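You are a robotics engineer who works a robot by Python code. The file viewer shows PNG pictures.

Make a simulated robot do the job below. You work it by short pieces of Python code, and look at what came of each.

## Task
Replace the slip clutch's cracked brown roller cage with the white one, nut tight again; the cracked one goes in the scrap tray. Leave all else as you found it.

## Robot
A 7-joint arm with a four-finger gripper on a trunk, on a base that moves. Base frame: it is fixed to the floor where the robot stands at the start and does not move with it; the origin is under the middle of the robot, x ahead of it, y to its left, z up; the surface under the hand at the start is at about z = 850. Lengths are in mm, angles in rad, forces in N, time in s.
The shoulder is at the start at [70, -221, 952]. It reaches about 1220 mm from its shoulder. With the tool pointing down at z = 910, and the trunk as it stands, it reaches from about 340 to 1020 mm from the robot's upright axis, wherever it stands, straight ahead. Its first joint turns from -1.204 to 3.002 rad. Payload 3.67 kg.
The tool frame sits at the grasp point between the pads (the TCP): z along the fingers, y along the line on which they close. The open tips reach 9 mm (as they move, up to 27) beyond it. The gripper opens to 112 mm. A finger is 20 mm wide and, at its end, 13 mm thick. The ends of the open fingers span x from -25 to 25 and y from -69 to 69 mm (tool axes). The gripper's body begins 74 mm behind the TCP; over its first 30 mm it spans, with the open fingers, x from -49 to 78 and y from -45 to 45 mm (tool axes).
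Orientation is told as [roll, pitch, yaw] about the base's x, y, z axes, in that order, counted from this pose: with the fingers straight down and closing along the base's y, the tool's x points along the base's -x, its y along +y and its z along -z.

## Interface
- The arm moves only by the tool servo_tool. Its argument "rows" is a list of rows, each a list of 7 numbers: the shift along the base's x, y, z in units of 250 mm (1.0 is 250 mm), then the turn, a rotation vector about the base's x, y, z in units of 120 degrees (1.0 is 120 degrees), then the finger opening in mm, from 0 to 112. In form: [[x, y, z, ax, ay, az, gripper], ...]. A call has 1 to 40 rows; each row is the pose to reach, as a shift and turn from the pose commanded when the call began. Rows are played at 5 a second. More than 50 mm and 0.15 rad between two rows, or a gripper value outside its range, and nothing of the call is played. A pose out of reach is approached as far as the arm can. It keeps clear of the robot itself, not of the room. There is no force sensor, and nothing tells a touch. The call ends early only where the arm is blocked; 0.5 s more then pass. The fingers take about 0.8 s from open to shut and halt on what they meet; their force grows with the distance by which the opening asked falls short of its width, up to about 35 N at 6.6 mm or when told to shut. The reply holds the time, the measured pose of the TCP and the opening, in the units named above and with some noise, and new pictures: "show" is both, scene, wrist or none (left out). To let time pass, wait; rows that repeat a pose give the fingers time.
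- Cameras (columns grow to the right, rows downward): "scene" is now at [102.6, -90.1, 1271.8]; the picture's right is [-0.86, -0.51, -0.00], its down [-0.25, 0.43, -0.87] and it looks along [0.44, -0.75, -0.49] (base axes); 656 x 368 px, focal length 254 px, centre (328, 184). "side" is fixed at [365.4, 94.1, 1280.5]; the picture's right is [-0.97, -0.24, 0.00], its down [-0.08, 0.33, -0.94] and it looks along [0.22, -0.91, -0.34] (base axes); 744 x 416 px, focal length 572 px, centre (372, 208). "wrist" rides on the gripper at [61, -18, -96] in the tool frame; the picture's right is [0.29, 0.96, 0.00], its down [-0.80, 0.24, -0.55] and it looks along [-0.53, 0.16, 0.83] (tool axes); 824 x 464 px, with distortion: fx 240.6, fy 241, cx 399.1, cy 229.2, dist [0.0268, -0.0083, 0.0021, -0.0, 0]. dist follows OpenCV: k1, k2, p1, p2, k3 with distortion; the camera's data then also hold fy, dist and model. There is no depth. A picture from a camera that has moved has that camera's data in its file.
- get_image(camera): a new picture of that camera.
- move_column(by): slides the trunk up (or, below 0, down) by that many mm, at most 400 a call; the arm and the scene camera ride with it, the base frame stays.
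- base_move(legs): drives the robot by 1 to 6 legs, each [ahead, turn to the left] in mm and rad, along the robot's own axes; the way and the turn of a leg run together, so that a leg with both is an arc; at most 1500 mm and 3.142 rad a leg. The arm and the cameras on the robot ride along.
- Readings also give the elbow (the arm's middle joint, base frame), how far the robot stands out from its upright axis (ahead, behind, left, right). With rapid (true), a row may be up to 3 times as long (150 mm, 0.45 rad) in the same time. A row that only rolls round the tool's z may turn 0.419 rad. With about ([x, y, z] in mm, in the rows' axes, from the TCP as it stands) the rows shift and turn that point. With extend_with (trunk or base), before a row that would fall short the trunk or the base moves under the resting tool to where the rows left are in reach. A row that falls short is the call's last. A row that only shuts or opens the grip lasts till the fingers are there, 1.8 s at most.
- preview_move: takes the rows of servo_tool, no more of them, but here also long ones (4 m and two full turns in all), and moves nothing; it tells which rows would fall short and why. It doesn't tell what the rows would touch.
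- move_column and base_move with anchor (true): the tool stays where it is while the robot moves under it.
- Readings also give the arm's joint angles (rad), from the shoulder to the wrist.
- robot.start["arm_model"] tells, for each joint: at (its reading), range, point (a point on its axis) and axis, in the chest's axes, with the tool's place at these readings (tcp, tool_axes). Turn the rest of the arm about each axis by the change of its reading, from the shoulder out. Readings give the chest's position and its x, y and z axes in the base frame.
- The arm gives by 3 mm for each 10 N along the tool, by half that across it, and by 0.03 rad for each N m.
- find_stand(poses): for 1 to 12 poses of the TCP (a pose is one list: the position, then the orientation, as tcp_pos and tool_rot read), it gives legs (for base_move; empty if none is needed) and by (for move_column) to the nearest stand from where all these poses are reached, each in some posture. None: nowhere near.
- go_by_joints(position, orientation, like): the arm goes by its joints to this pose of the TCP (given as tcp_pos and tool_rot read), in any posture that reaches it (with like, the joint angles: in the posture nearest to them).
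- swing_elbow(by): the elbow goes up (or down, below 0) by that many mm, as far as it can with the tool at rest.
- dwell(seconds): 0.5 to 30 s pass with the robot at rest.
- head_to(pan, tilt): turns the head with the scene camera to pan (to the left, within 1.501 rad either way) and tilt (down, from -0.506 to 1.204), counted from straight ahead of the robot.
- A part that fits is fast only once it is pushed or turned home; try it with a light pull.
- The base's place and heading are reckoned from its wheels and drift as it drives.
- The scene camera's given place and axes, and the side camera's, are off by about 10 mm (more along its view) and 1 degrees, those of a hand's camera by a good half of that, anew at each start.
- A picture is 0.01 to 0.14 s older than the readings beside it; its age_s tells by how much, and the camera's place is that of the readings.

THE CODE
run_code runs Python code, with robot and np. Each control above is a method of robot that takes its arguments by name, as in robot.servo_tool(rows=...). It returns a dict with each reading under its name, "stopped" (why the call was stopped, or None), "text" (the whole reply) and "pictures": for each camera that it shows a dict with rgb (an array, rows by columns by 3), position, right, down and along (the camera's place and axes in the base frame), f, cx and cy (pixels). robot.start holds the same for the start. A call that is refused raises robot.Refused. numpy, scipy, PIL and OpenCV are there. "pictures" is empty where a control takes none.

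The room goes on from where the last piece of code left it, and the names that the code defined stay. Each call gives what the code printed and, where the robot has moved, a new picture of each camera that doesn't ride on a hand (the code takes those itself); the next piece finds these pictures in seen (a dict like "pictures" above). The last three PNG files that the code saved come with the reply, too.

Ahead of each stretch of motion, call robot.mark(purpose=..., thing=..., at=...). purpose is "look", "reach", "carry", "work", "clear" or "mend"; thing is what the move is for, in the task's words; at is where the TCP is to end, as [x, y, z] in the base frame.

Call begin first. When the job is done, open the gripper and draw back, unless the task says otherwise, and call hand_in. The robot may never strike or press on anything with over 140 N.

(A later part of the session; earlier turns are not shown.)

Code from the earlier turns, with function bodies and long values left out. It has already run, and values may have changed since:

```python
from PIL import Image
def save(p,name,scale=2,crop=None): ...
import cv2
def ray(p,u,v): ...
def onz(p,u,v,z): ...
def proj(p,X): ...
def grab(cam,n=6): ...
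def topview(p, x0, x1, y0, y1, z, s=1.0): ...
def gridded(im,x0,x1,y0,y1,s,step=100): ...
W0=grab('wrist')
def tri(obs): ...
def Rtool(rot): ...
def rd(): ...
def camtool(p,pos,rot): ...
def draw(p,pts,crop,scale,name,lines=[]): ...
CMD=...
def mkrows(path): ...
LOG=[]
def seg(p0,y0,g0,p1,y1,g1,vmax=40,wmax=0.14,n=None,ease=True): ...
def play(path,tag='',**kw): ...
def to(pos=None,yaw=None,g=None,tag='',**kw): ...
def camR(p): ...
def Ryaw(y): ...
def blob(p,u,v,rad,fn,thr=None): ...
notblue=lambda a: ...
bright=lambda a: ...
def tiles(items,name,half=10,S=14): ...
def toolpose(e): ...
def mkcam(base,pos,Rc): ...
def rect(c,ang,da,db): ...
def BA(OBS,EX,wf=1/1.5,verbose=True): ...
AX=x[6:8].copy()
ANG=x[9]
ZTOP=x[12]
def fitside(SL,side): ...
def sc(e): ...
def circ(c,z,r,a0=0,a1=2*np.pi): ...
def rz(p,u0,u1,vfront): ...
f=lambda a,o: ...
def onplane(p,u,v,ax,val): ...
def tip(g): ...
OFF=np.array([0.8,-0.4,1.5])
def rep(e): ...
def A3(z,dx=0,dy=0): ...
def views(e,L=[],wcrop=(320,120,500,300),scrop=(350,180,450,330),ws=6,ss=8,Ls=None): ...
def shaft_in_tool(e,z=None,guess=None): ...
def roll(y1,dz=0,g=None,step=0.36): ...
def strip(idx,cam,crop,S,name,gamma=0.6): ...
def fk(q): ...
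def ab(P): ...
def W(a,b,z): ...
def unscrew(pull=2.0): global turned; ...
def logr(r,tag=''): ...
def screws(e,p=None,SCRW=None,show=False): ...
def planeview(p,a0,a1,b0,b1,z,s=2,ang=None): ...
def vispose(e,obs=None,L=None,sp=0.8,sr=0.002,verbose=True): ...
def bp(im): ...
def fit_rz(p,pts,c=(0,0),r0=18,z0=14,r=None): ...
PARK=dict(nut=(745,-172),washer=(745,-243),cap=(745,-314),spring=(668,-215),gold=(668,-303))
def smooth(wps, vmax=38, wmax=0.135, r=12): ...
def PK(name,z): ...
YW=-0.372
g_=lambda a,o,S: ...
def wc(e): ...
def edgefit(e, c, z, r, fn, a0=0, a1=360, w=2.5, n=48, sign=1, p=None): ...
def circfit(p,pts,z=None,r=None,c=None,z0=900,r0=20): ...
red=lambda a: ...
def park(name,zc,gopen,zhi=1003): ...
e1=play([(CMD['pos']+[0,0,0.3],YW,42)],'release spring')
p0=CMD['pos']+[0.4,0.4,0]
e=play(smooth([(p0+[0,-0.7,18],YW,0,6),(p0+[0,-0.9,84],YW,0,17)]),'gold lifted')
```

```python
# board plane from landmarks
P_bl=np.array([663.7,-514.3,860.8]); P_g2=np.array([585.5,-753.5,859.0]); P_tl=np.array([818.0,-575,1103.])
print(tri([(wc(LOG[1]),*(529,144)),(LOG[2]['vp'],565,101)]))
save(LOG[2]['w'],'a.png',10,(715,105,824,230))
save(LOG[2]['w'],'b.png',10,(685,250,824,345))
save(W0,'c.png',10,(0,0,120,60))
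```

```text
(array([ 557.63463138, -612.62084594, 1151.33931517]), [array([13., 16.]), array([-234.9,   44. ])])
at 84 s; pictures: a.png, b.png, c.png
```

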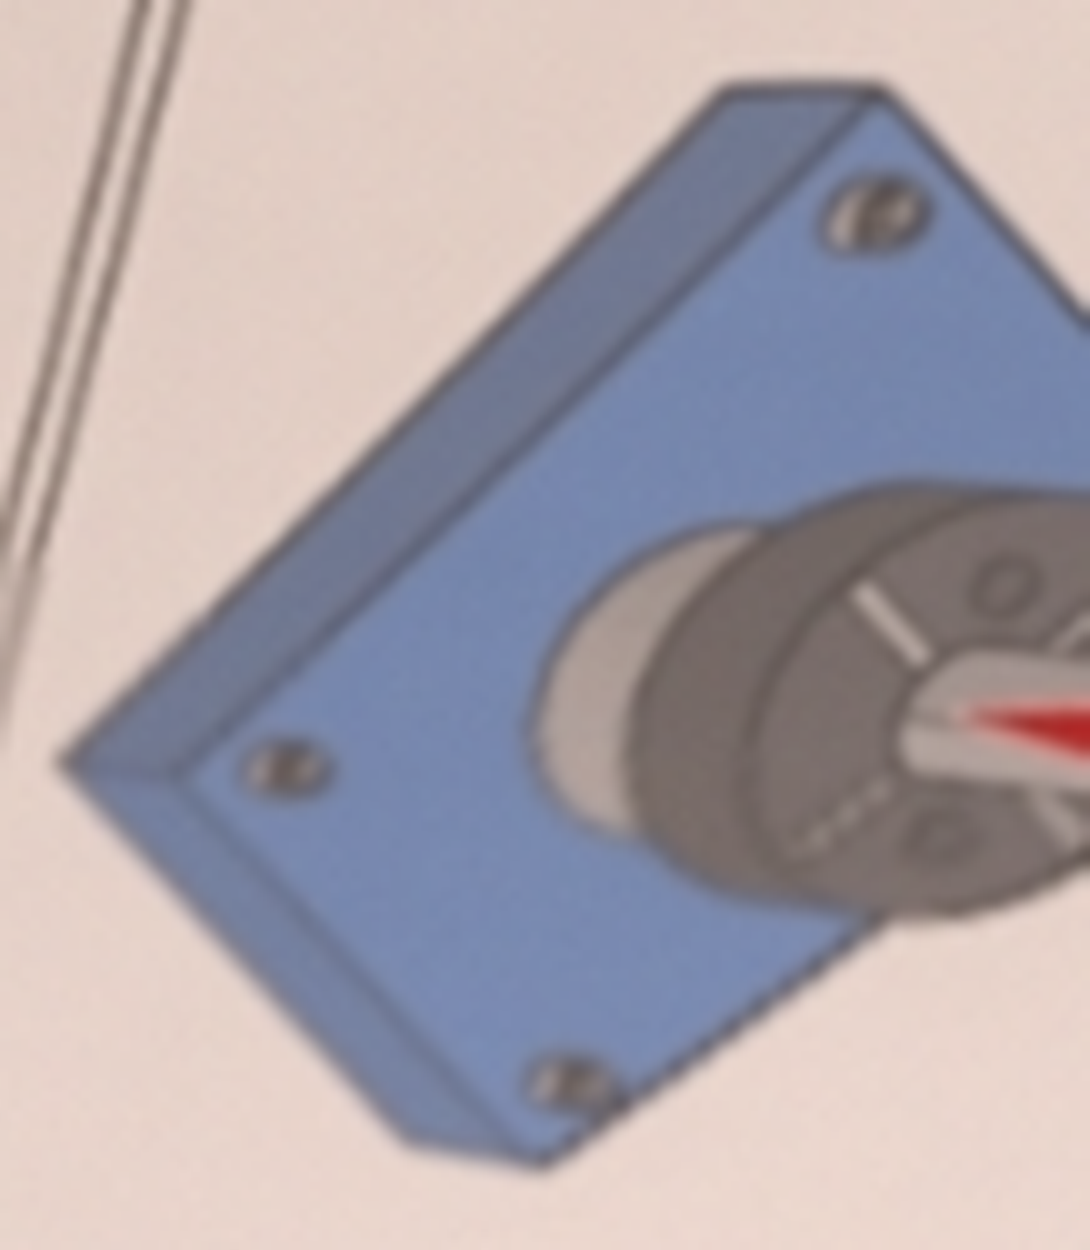

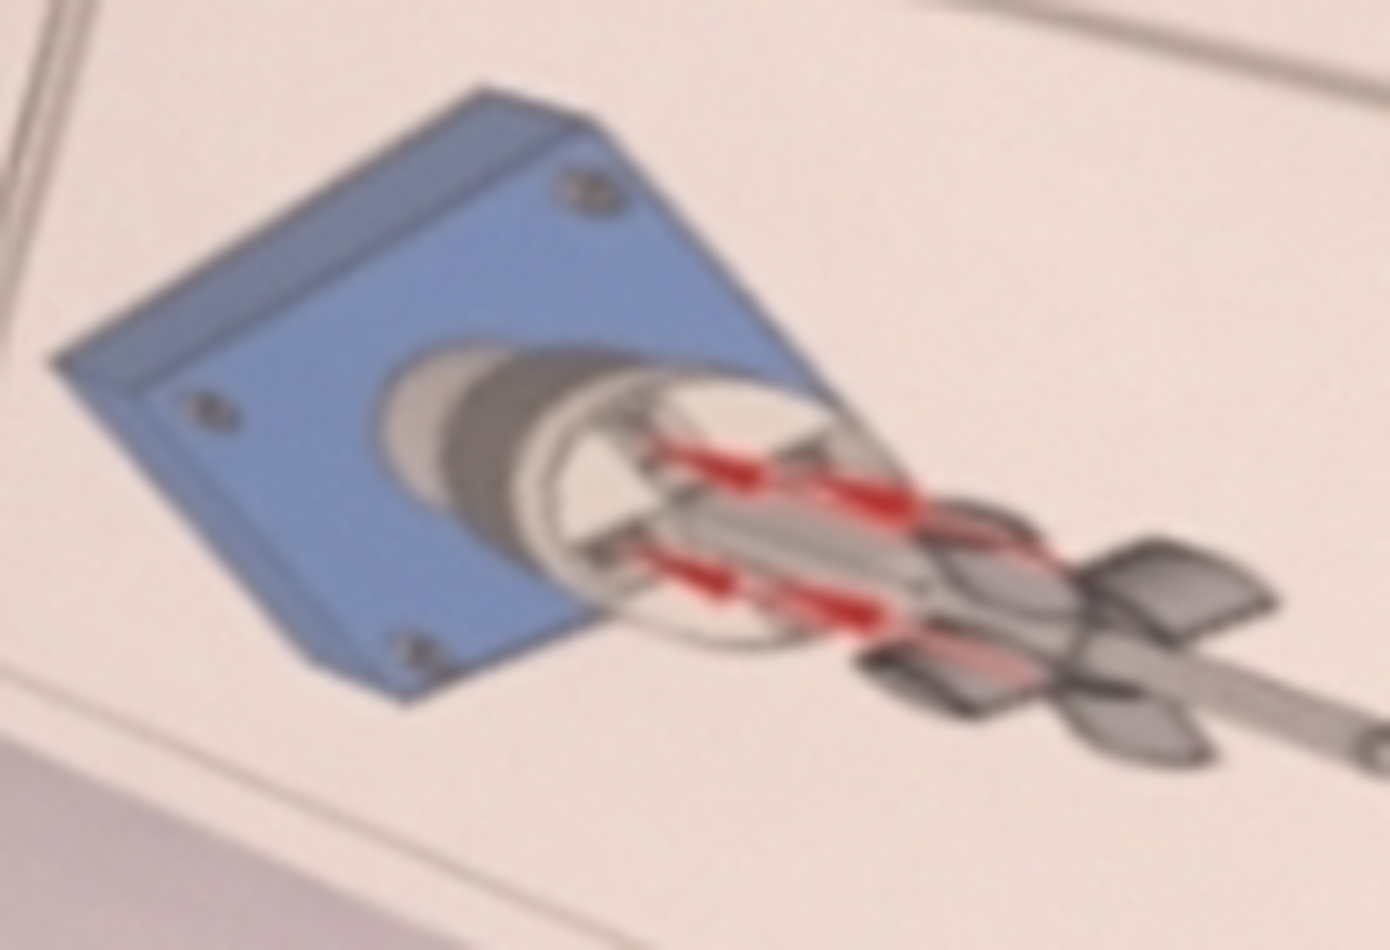

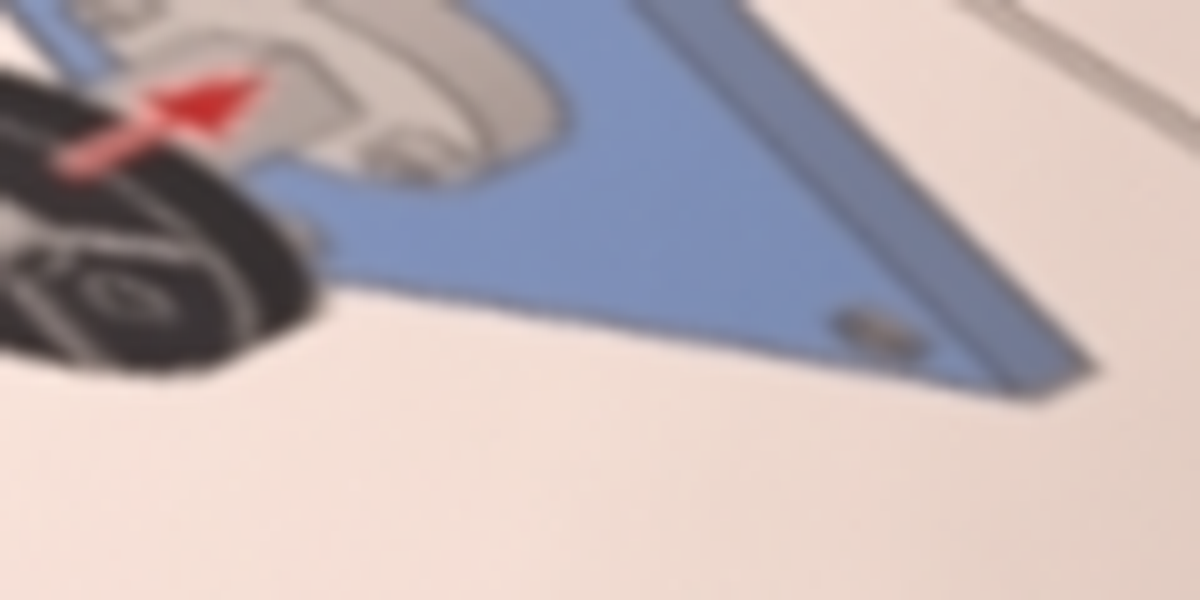

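```python
e=park('gold',877.6,64,zhi=1004)
robot.mark(purpose='clear',thing='gold pressure plate',at=list(np.round(W(*PARK['gold'],915))))
e1=play([(CMD['pos']+[0,0,0.3],YW,64)],'release gold'); eGpark=e1
CA,CB=ab(np.r_[AX,0])[:2]
def RP(k,z,rad=34.0,tan=0):
    # TCP for roller k (0:+a,1:+b,2:-a,3:-b) held by the pair next to the camera
    t=ANG+k*np.pi/2; u=np.array([np.cos(t),np.sin(t),0]); v=np.array([-np.sin(t),np.cos(t),0])
    return np.r_[AX,z]+u*rad+v*tan-OFF
OFF=np.array([0.3,0.6,1.5])
robot.mark(purpose='reach',thing='first roller',at=list(np.round(RP(0,914)+OFF)))
e=play(smooth([(CMD['pos']+[0,0,22],YW,64,20),(W(700,-335,975)-OFF,YW,40),(W(745,-390,1000)-OFF,YW,26),(RP(0,992),YW,22,30),(RP(0,940),YW,22,22)]),'over roller 0'); vispose(e)
draw(wc(e1),[],(335,120,475,270),6,'c.png')
views(e,[circ(AX,886.7,30)],wcrop=(335,70,495,230),ws=8,Ls=[],scrop=(200,200,450,416),ss=5)
```

```text
33 gold down t 86.1 stop None cmd [ 511.4 -524.6  876.1] -0.372 pos [ 513.1 -522.4  877. ] [ 0.     0.001 -0.366] g 51.9 q [ 2.501  0.171 -0.122  2.375 -0.518 -0.126  0.279]
   true [ 513.55 -524.76  877.35] dev [ 1.31  0.26 -0.25] rot dev [ 0.0041 -0.0012  0.0035]
   elbow ab [ 572. -308. 1574.] stands out [557.0, 280.0, 300.0, 384.0]
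   fk [ 0.1  0.7 -0.6]
34 release gold t 86.7 stop None cmd [ 511.4 -524.6  876.4] -0.372 pos [ 511.8 -523.6  878.1] [ 0.001  0.001 -0.366] g 64.3 q [ 2.501  0.171 -0.12   2.374 -0.518 -0.129  0.278]
   true [ 511.57 -524.78  878.34] dev [-0.67  0.25  0.44] rot dev [0.0026 0.0007 0.0041]
   elbow ab [ 577. -310. 1572.] stands out [557.0, 280.0, 300.0, 385.0]
35 over roller 0 t 89.2 stop None cmd [ 544.5 -671.6  938.5] -0.372 pos [ 545.1 -670.9  938.8] [ 0.001  0.003 -0.366] g 21.2 q [ 2.616  0.421 -0.187  2.114 -0.578 -0.483  0.103]
   true [ 547.24 -671.92  939.96] dev [ 2.41 -0.89 -0.04] rot dev [0.0017 0.0021 0.0047]
   elbow ab [ 506. -433. 1574.] stands out [648.0, 280.0, 300.0, 520.0]
   vis [2] [ 546.01 -671.19  939.28] dev [ 1.19 -0.16 -0.72] rot [0.0014 0.0016 0.0035] cost 0.1
at 89 s; pictures: scene, side, c.png, a.png, b.png
```

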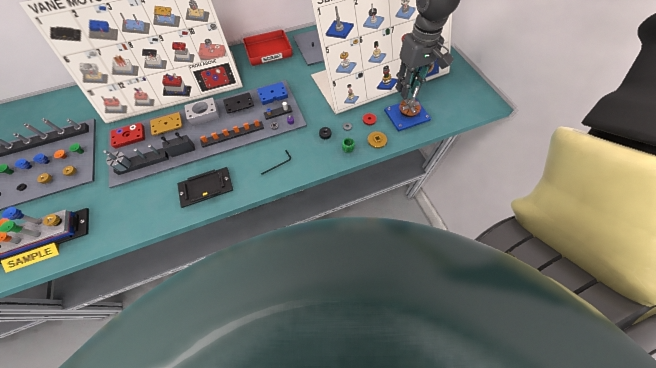

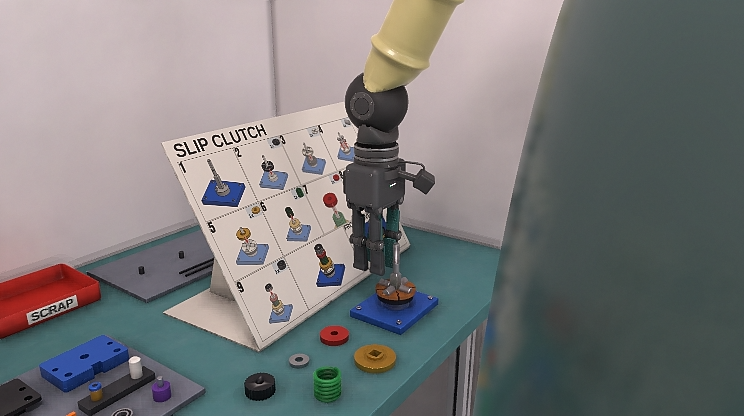

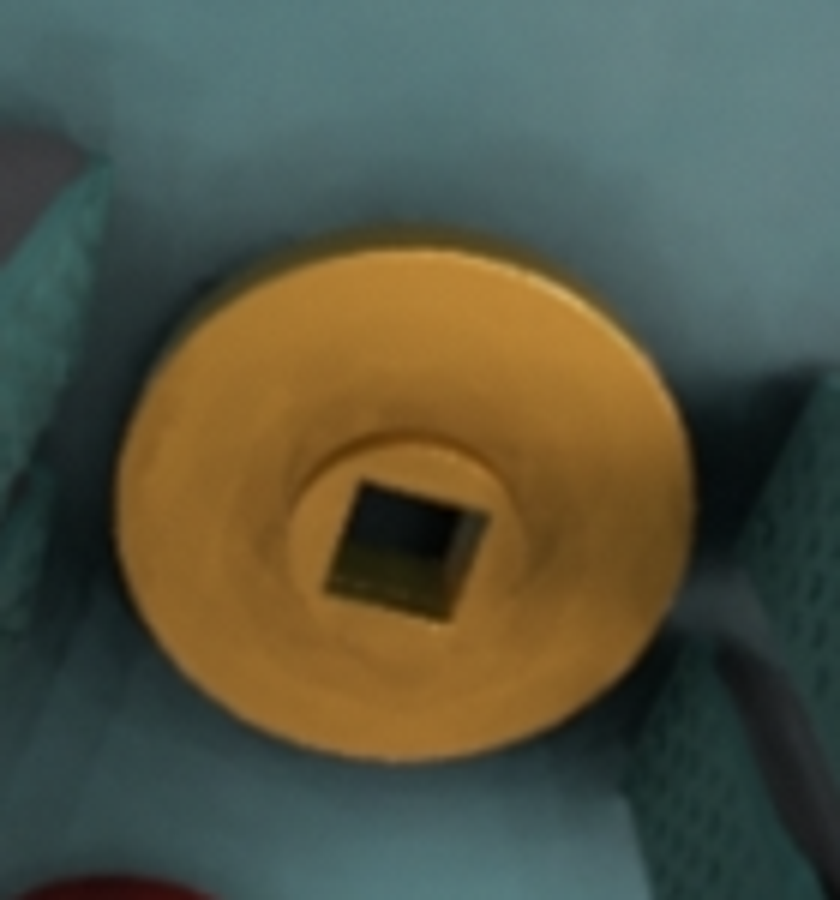

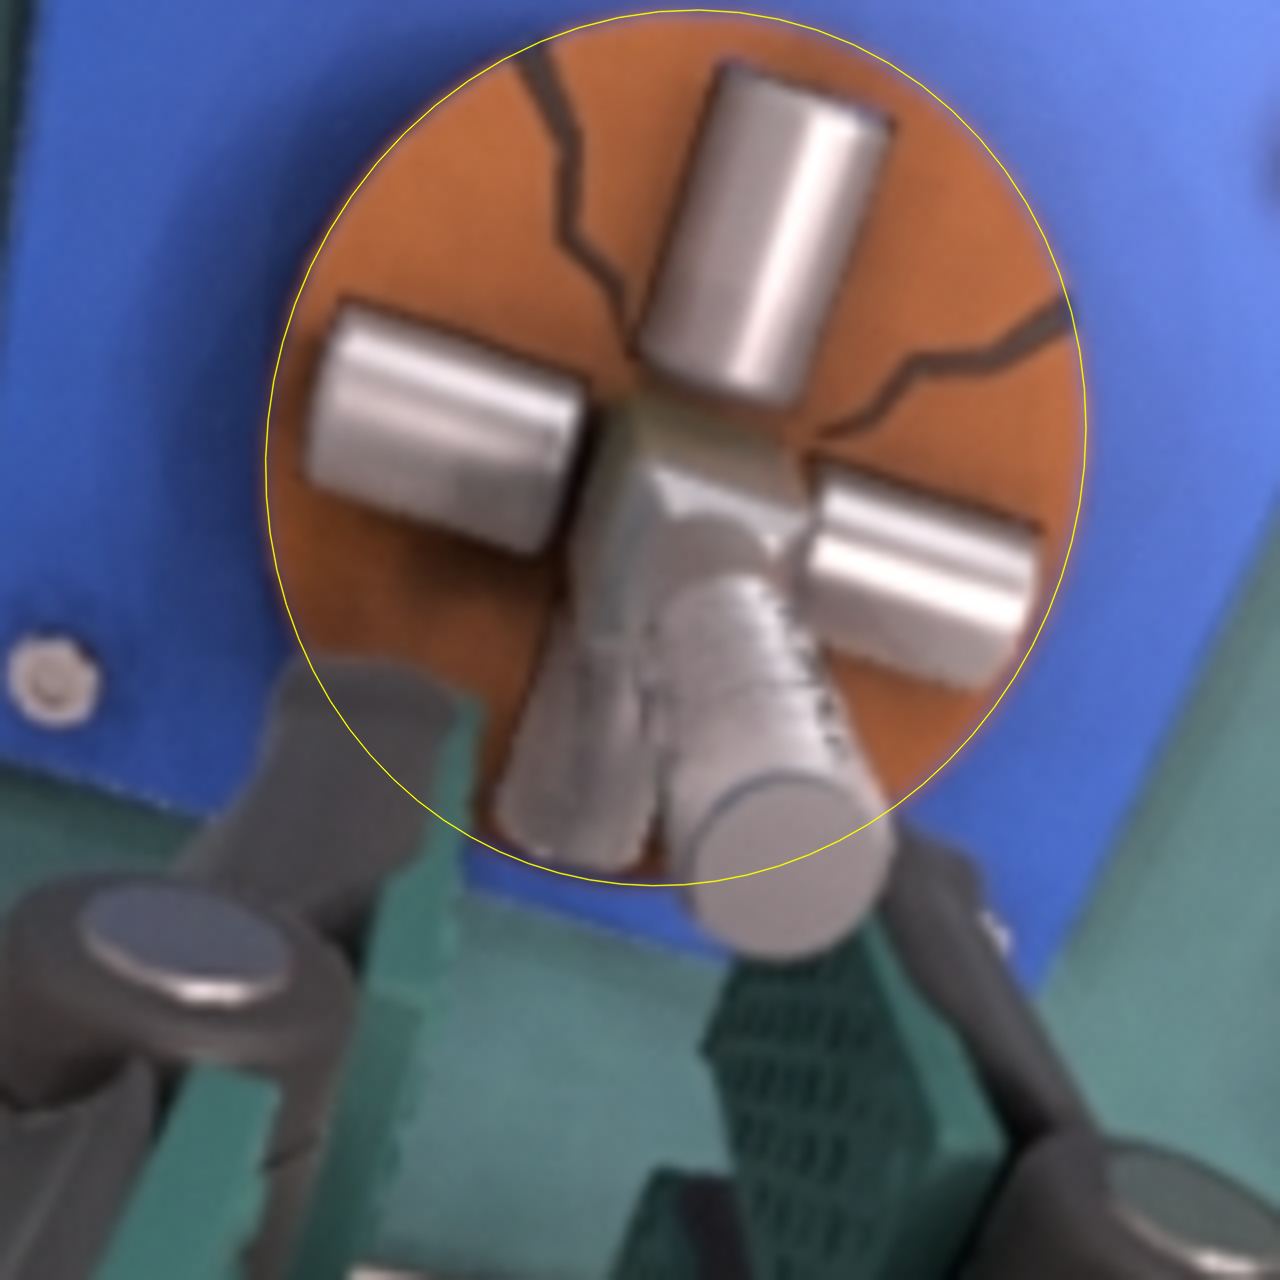

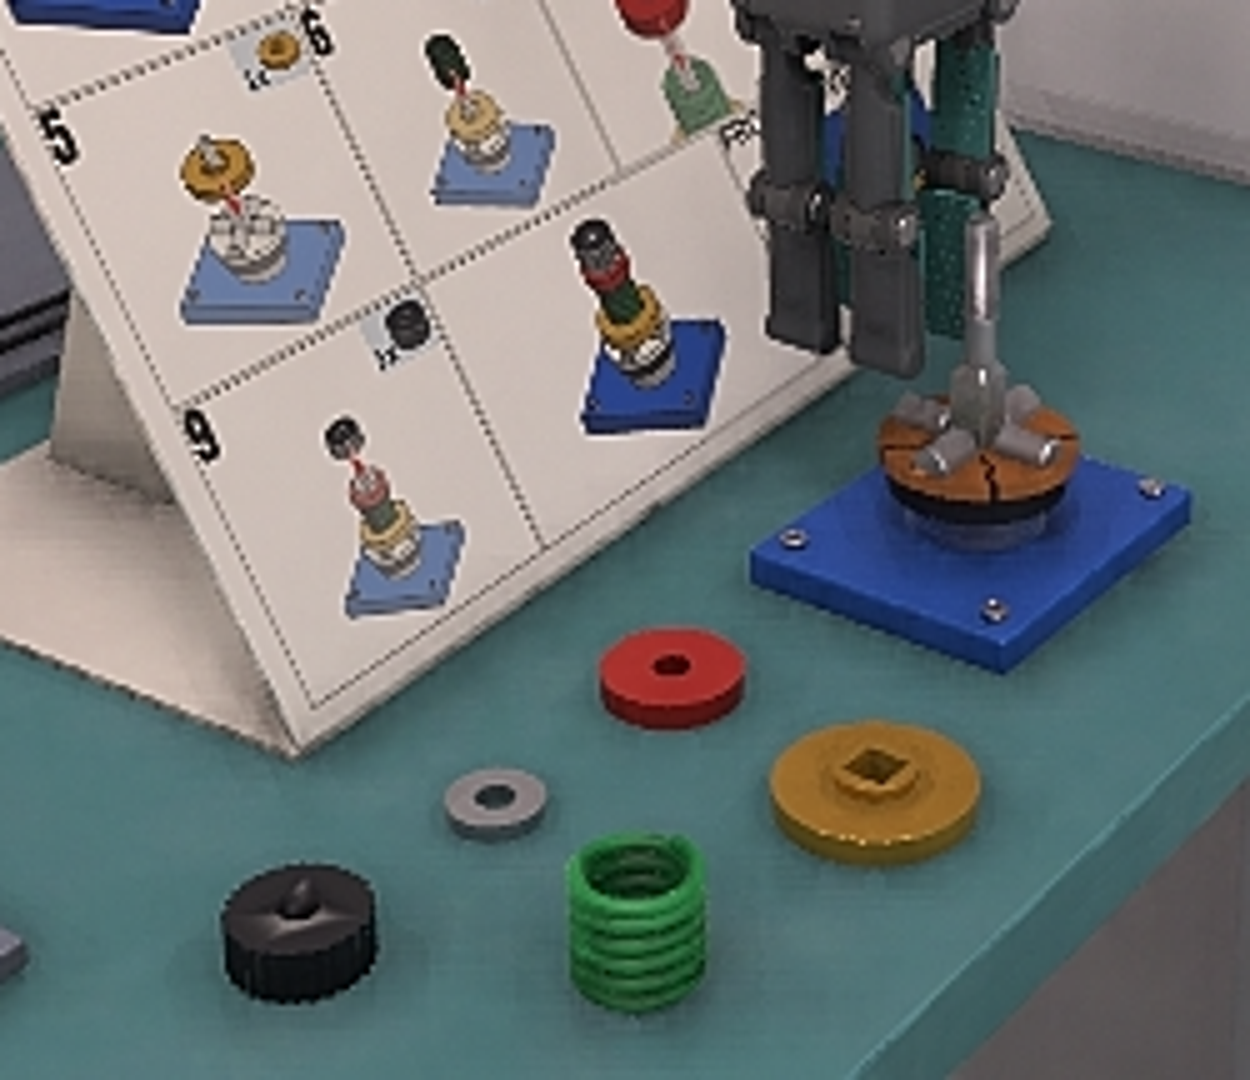

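```python
obs=screws(e,show=True)
c,r_=blob(e['w'],433,177.7,17,bright); print(c,r_, proj(wc(e),np.r_[AX,ZTOP]))
obs[4]=(335+(788+.5)/8-.5,70+(868+.5)/8-.5)
vispose(e,obs)
def rectview(p,ca,cb,z,half=35,s=14,name='a.png',step=5,ang=None,lines=True):
    im=planeview(p,ca-half,ca+half,cb-half,cb+half,z,s,ang)
    ov=im.copy()
    for k in range(-half,half+1,step):
        q=int((half-k)*s)
        if lines:
            cv2.line(ov,(q,0),(q,im.shape[0]),(255,255,0),1); cv2.line(ov,(0,q),(im.shape[1],q),(255,255,0),1)
    im=cv2.addWeighted(im,.7,ov,.3,0)
    for k in range(-half,half+1,step):
        q=int((half-k)*s); cv2.putText(im,str(k),(q+2,12),0,.4,(255,255,255),1); cv2.putText(im,str(k),(0,q-2),0,.4,(255,255,255),1)
    if name: Image.fromarray(im).save(name)
    return im
rectview(wc(e),CA,CB,887.5,s=16)
def rollerlines(k,r0=8,r1=26,zc=887.5,R=6):
    t=ANG+k*np.pi/2; u=np.array([np.cos(t),np.sin(t),0]); v=np.array([-np.sin(t),np.cos(t),0]); th=np.linspace(0,2*np.pi,37)[:,None]
    return [np.r_[AX,zc]+u*r+R*(np.cos(th)*v+np.sin(th)*np.array([0,0,1])) for r in (r0,r1)]
L=sum([rollerlines(k) for k in range(4)],[])+[circ(AX,886.7,30),circ(AX,881.7,30)]
a=draw(sc(e),[],(370,268,422,312),20,None,[]); b=draw(sc(e),[],(370,268,422,312),20,None,L)
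Image.fromarray(np.vstack([a,b])).save('b.png')
```

```text
screw 0 [-0.43 -0.17] 5.24 False
   screw 1 [-1.9   0.74] 6.49 False
   screw 2 [-0.01  0.02] 4.43 True
   screw 3 [-0.06 -0.12] 5.66 False
[433.99506329 170.52510549] 11.819588498317215 [432.32708811 178.58240244]
   vis [2, 4] [ 546.21 -671.4   939.06] dev [ 1.39 -0.37 -0.94] rot [0.0023 0.0024 0.0032] cost 0.5
at 89 s; pictures: a.png, b.png
```

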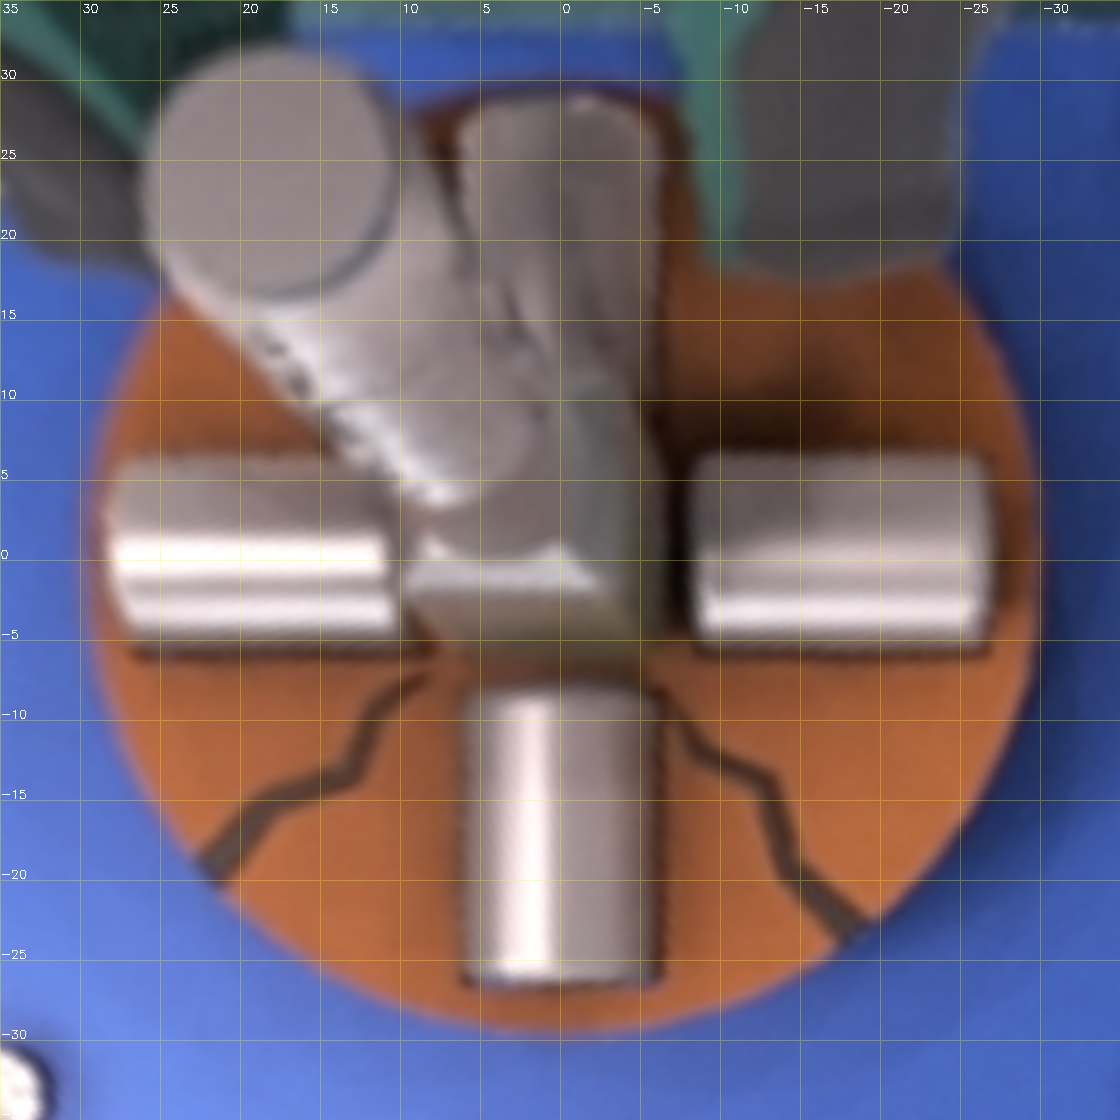

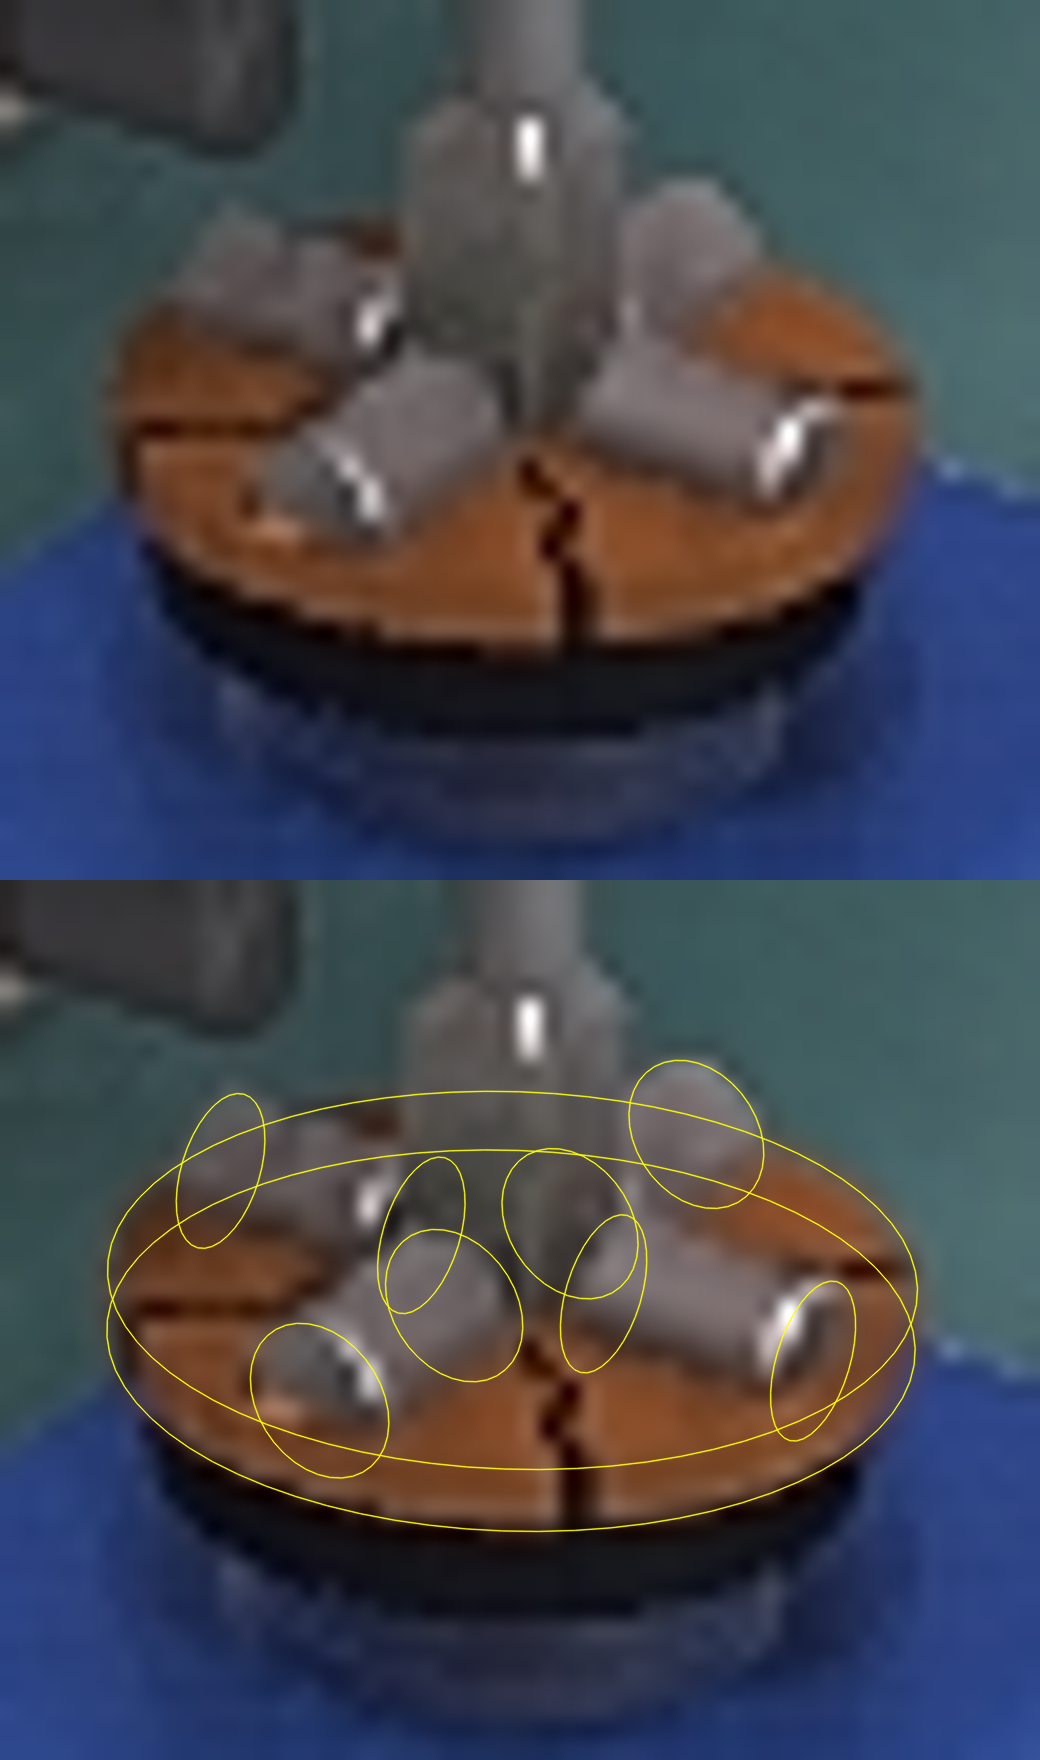

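```python
def vis2(e,verbose=True):
    # screws + shaft top + cage rim
    obs=screws(e); return vispose(e,obs,verbose=verbose)
e=play(smooth([(RP(0,920,33.2),YW,20,14),(RP(0,912.6,33.2),YW,20,6)]),'at roller 0'); vis2(e); print('   fk',np.round(fk(e['q'])[-1]-[0.3,0.3,1.2],1))
ea=e
e=play([(CMD['pos'].copy(),YW,7)],'grip roller 0'); vis2(e); print('   fk',np.round(fk(e['q'])[-1]-[0.3,0.3,1.2],1))
strip([-2,-1],'w',(335,70,495,230),5,'a.png',gamma=0.8); strip([-2,-1],'s',(350,240,430,320),10,'b.png',gamma=0.8)
```

```text
36 at roller 0 t 90.0 stop None cmd [ 543.8 -671.3  911.1] -0.372 pos [ 544.9 -670.1  917.1] [ 0.     0.006 -0.368] g 20.4 q [ 2.567  0.419 -0.188  2.11  -0.583 -0.44   0.106]
   true [ 544.92 -671.2   917.24] dev [ 0.84 -0.47  4.64] rot dev [0.0032 0.0023 0.0043]
   elbow ab [ 520. -433. 1560.] stands out [646.0, 280.0, 300.0, 519.0]
   vis [2] [ 544.18 -670.76  916.96] dev [ 0.1  -0.02  4.36] rot [0.0018 0.0029 0.0026] cost 0.5
   fk [ 545.3 -671.7  915.2]
37 grip roller 0 t 90.8 stop None cmd [ 543.8 -671.3  911.1] -0.372 pos [ 544.9 -669.9  916.6] [ 0.     0.001 -0.365] g 11.9 q [ 2.567  0.415 -0.19   2.114 -0.585 -0.433  0.108]
   true [ 544.93 -672.19  915.15] dev [ 0.85 -1.46  2.55] rot dev [0.0016 0.0022 0.0053]
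   elbow ab [ 521. -431. 1560.] stands out [646.0, 280.0, 300.0, 517.0]
   vis [2] [ 544.42 -670.79  915.63] dev [ 0.34 -0.05  3.03] rot [0.0008 0.0012 0.0039] cost 0.3
   fk [ 544.7 -671.   914.9]
at 91 s; pictures: scene, side, a.png, b.png
```

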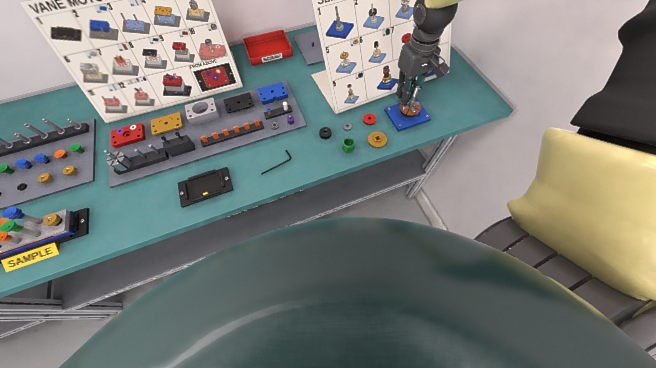

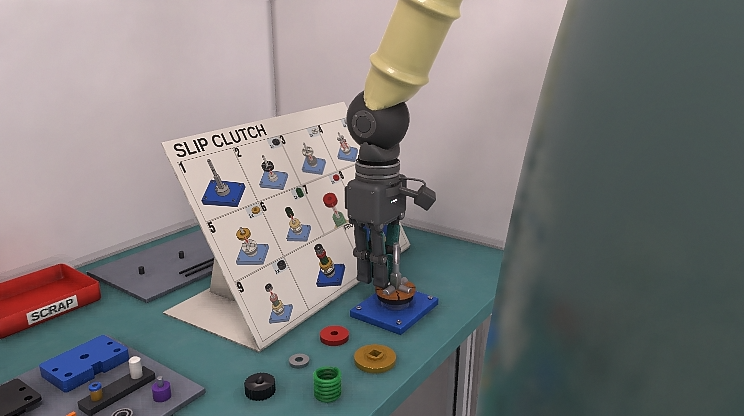

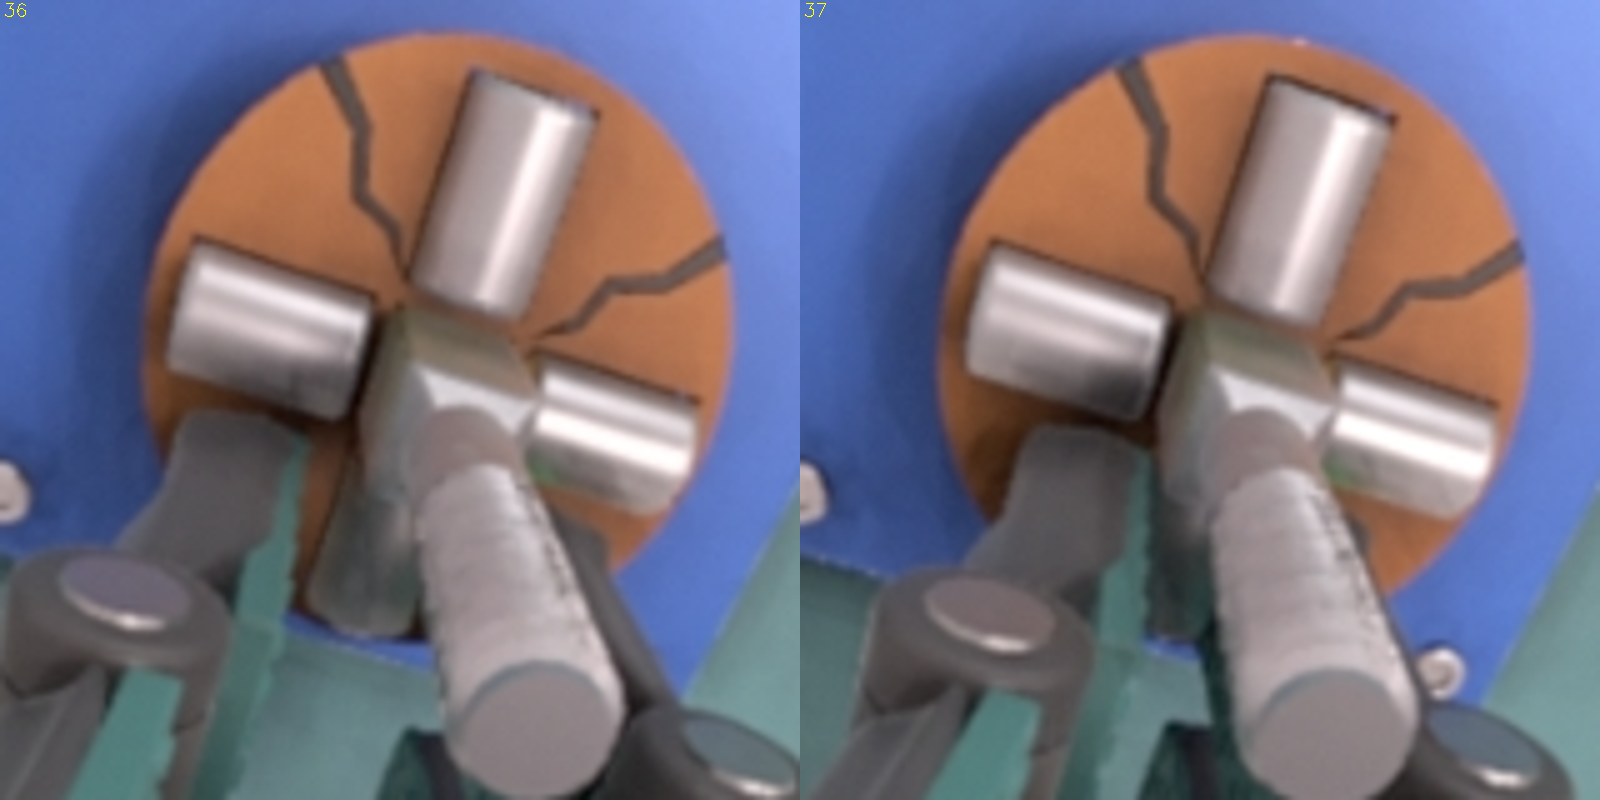

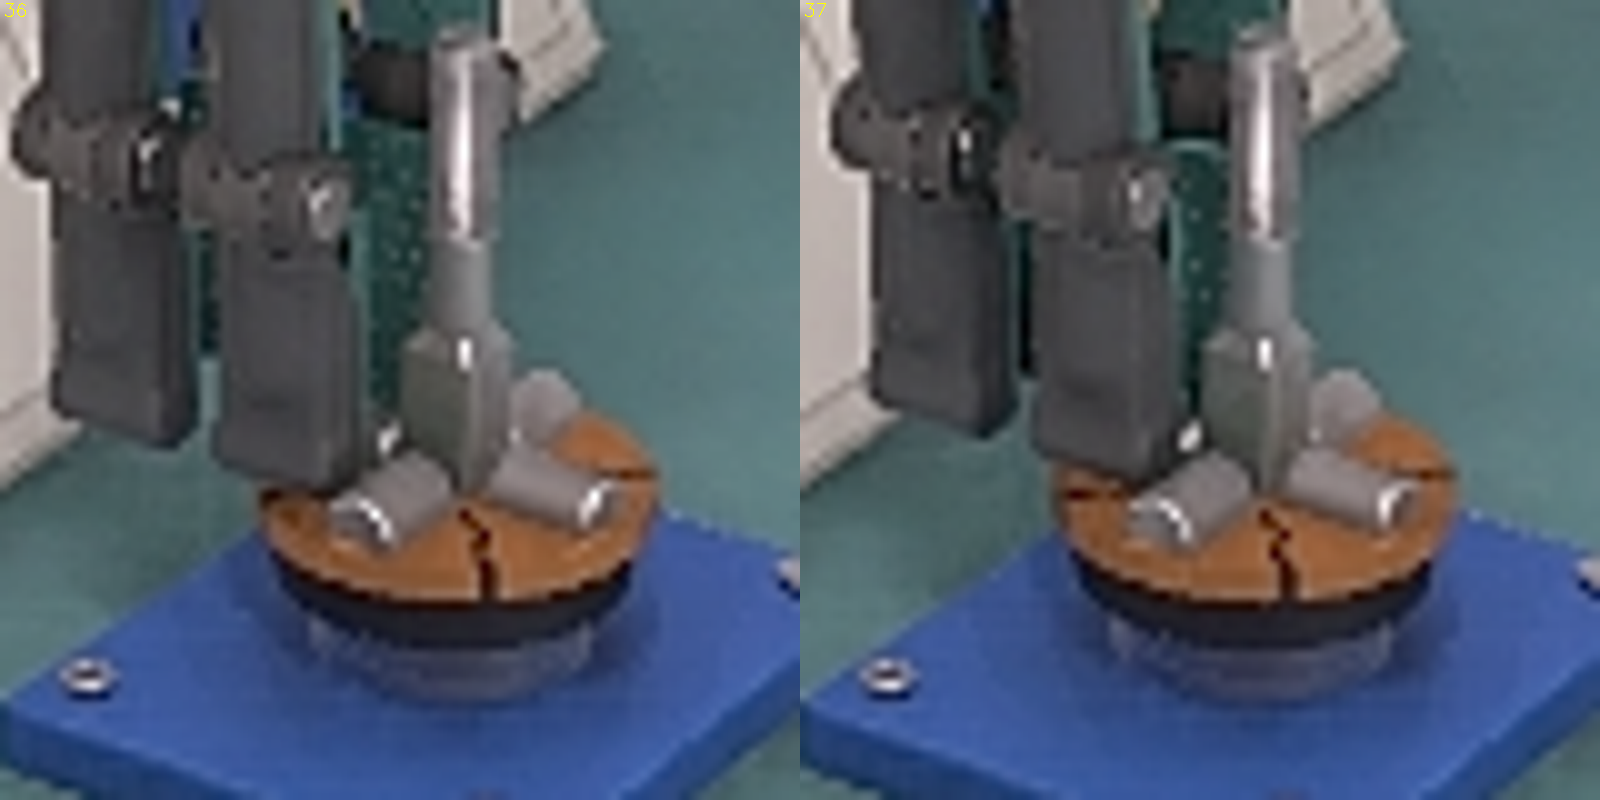

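```python
RPARK=[(752,-528),(690,-528),(752,-572),(690,-572)]   # roller centres (a,b)
robot.mark(purpose='carry',thing='first roller to the bench',at=list(np.round(W(RPARK[0][0]+16,RPARK[0][1],884))))
p0=CMD['pos'].copy()
e=play(smooth([(p0+[0,-0.4,14],YW,7,5),(p0+[0,-0.6,30],YW,7,12)]),'roller 0 lifted'); vis2(e)
strip([-2,-1],'w',(335,70,495,230),5,'a.png',gamma=0.8); strip([-2,-1],'s',(350,240,430,320),10,'b.png',gamma=0.8)
```

```text
38 roller 0 lifted t 92.2 stop None cmd [ 543.8 -671.9  941.1] -0.372 pos [ 543.4 -671.4  941.2] [-0.004 -0.002 -0.366] g 11.9 q [ 2.621  0.414 -0.195  2.121 -0.572 -0.476  0.096]
   true [ 544.9  -672.92  942.22] dev [ 0.82 -1.58 -0.38] rot dev [-0.0026 -0.0017  0.0033]
   elbow ab [ 504. -428. 1575.] stands out [644.0, 280.0, 300.0, 517.0]
   vis [2] [ 543.91 -671.2   941.39] dev [-0.17  0.14 -1.21] rot [-0.0018 -0.0006  0.003 ] cost 0.9
at 92 s; pictures: scene, side, a.png, b.png
```

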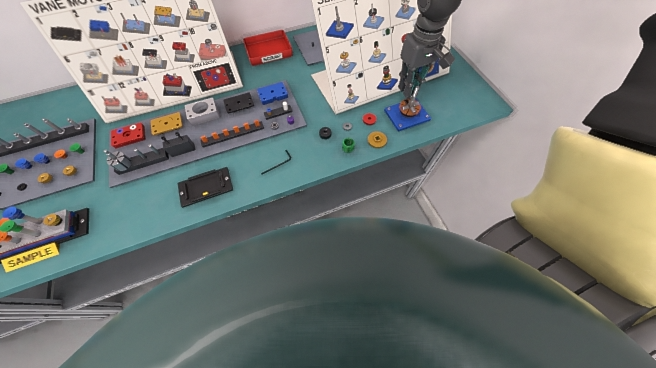

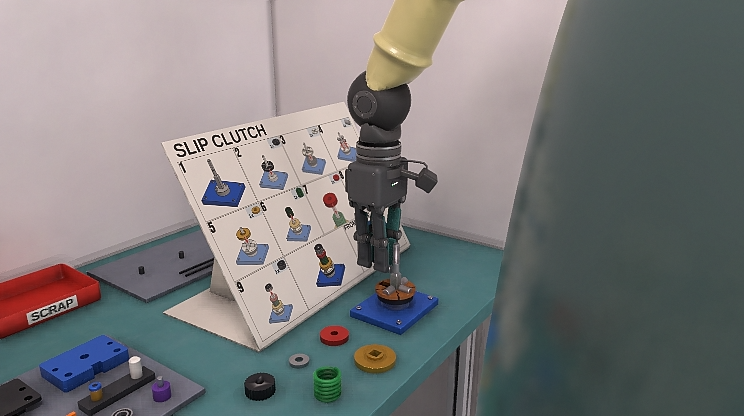

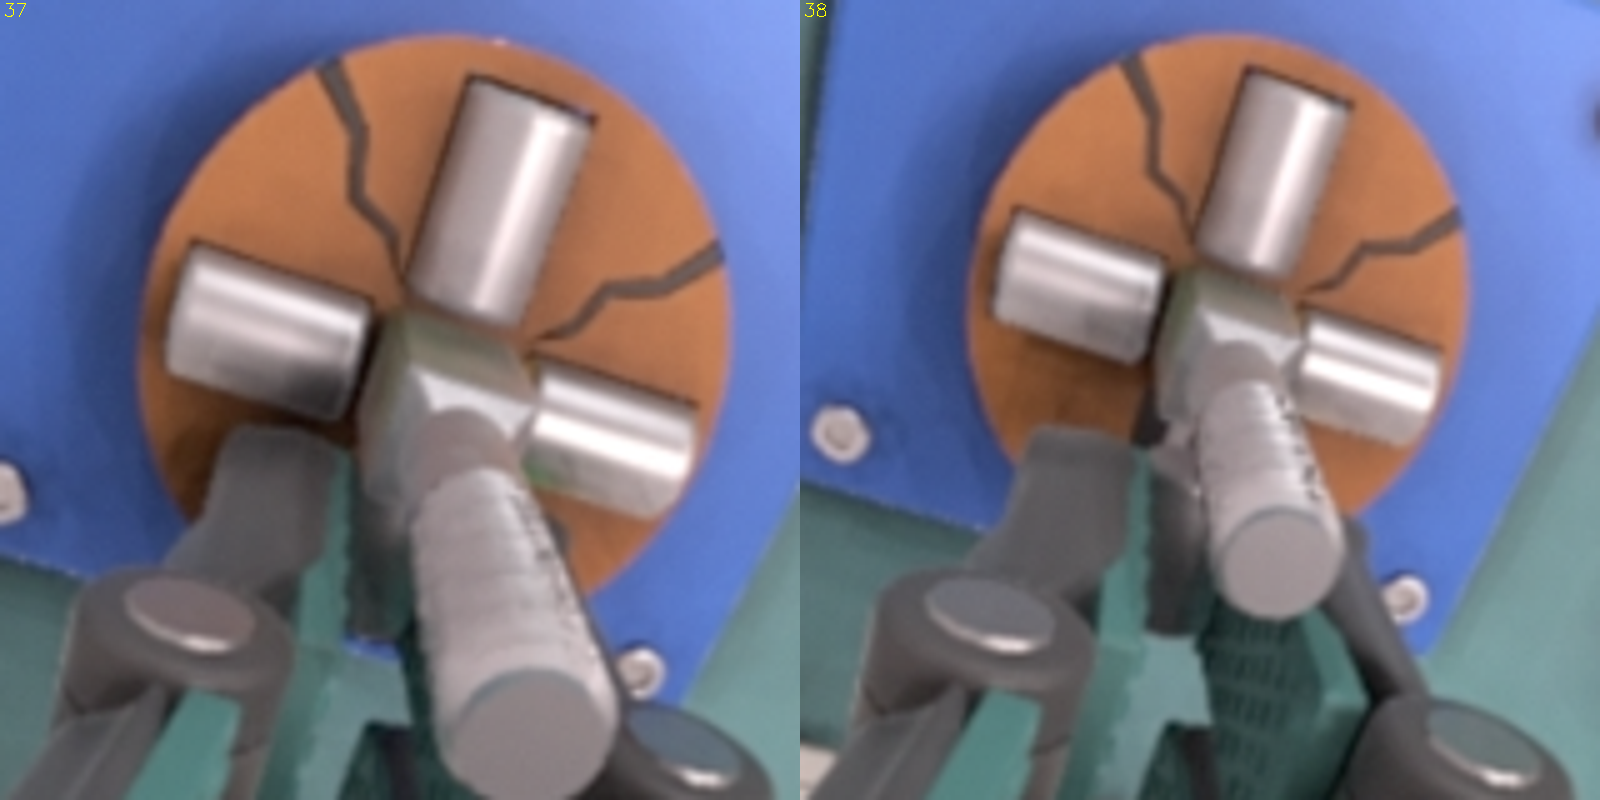

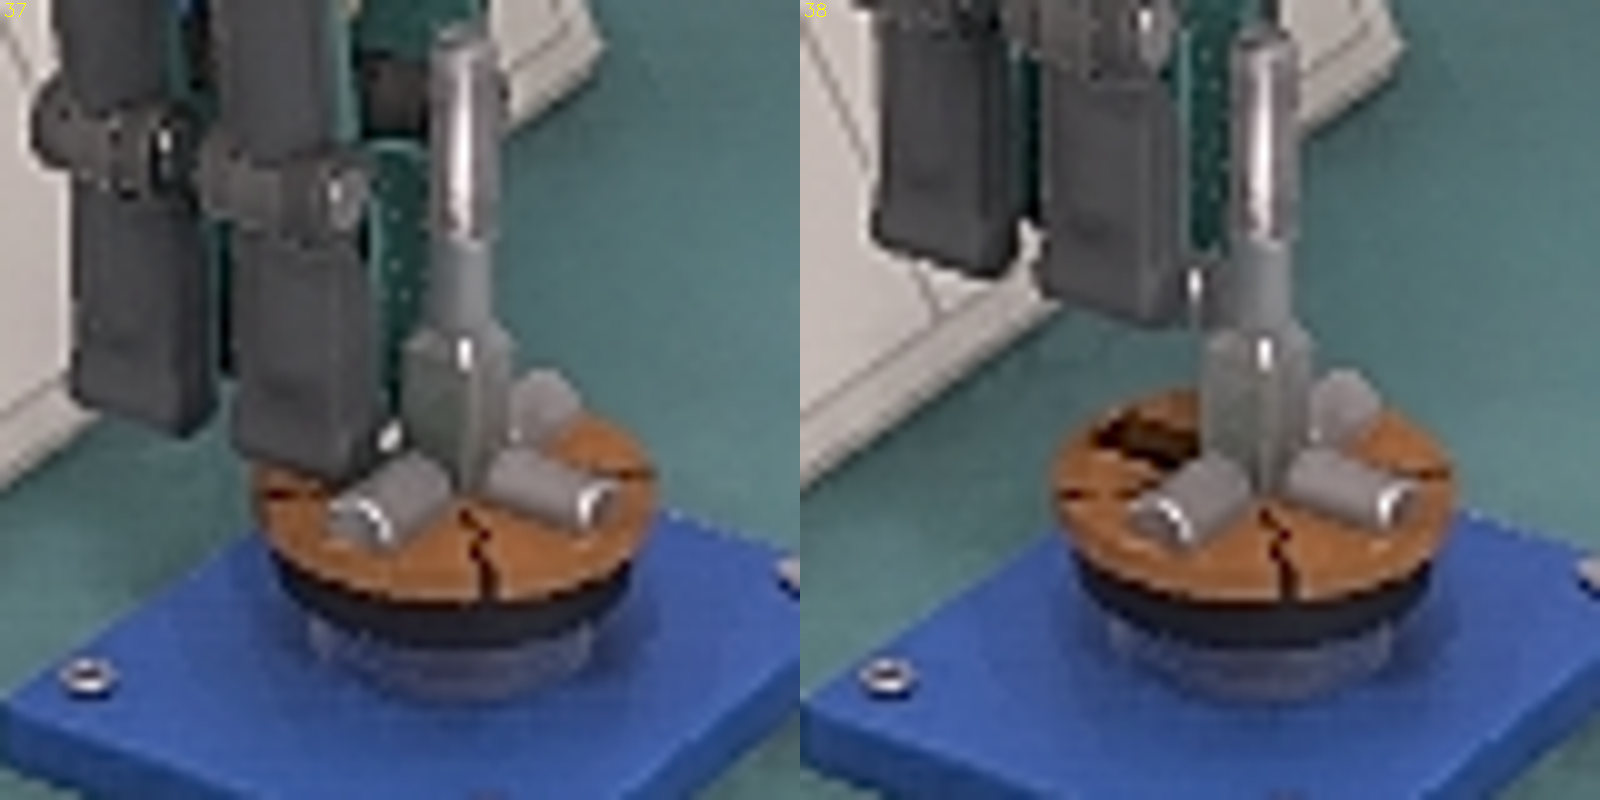

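```python
def RT(i,z,yaw=YW):
    a,b=RPARK[i]; return W(a,b,z)+16.5*np.array([np.cos(yaw),np.sin(yaw),0])-OFF
e=play(smooth([(W(766,-436,944)-OFF,YW,7,18),(RT(0,922),YW,7,30),(RT(0,891),YW,7,16),(RT(0,883.8),YW,7,4)]),'roller 0 down'); print('   fk',np.round(fk(e['q'])[-1]-[0.3,0.3,1.2],1))
strip([-1],'w',(345,110,465,250),7,'a.png',gamma=0.8)
```

```text
39 roller 0 down t 94.2 stop None cmd [ 523.8 -771.8  882.3] -0.372 pos [ 525.  -771.5  883.4] [-0.002 -0.002 -0.366] g 11.9 q [ 2.517  0.564 -0.25   1.955 -0.632 -0.49  -0.016]
   true [ 524.13 -772.86  882.81] dev [ 0.02 -1.7  -0.99] rot dev [-0.0035 -0.003   0.004 ]
   elbow ab [ 517. -497. 1514.] stands out [662.0, 280.0, 300.0, 601.0]
   fk [ 523.9 -772.2  883.4]
at 94 s; pictures: scene, side, a.png
```

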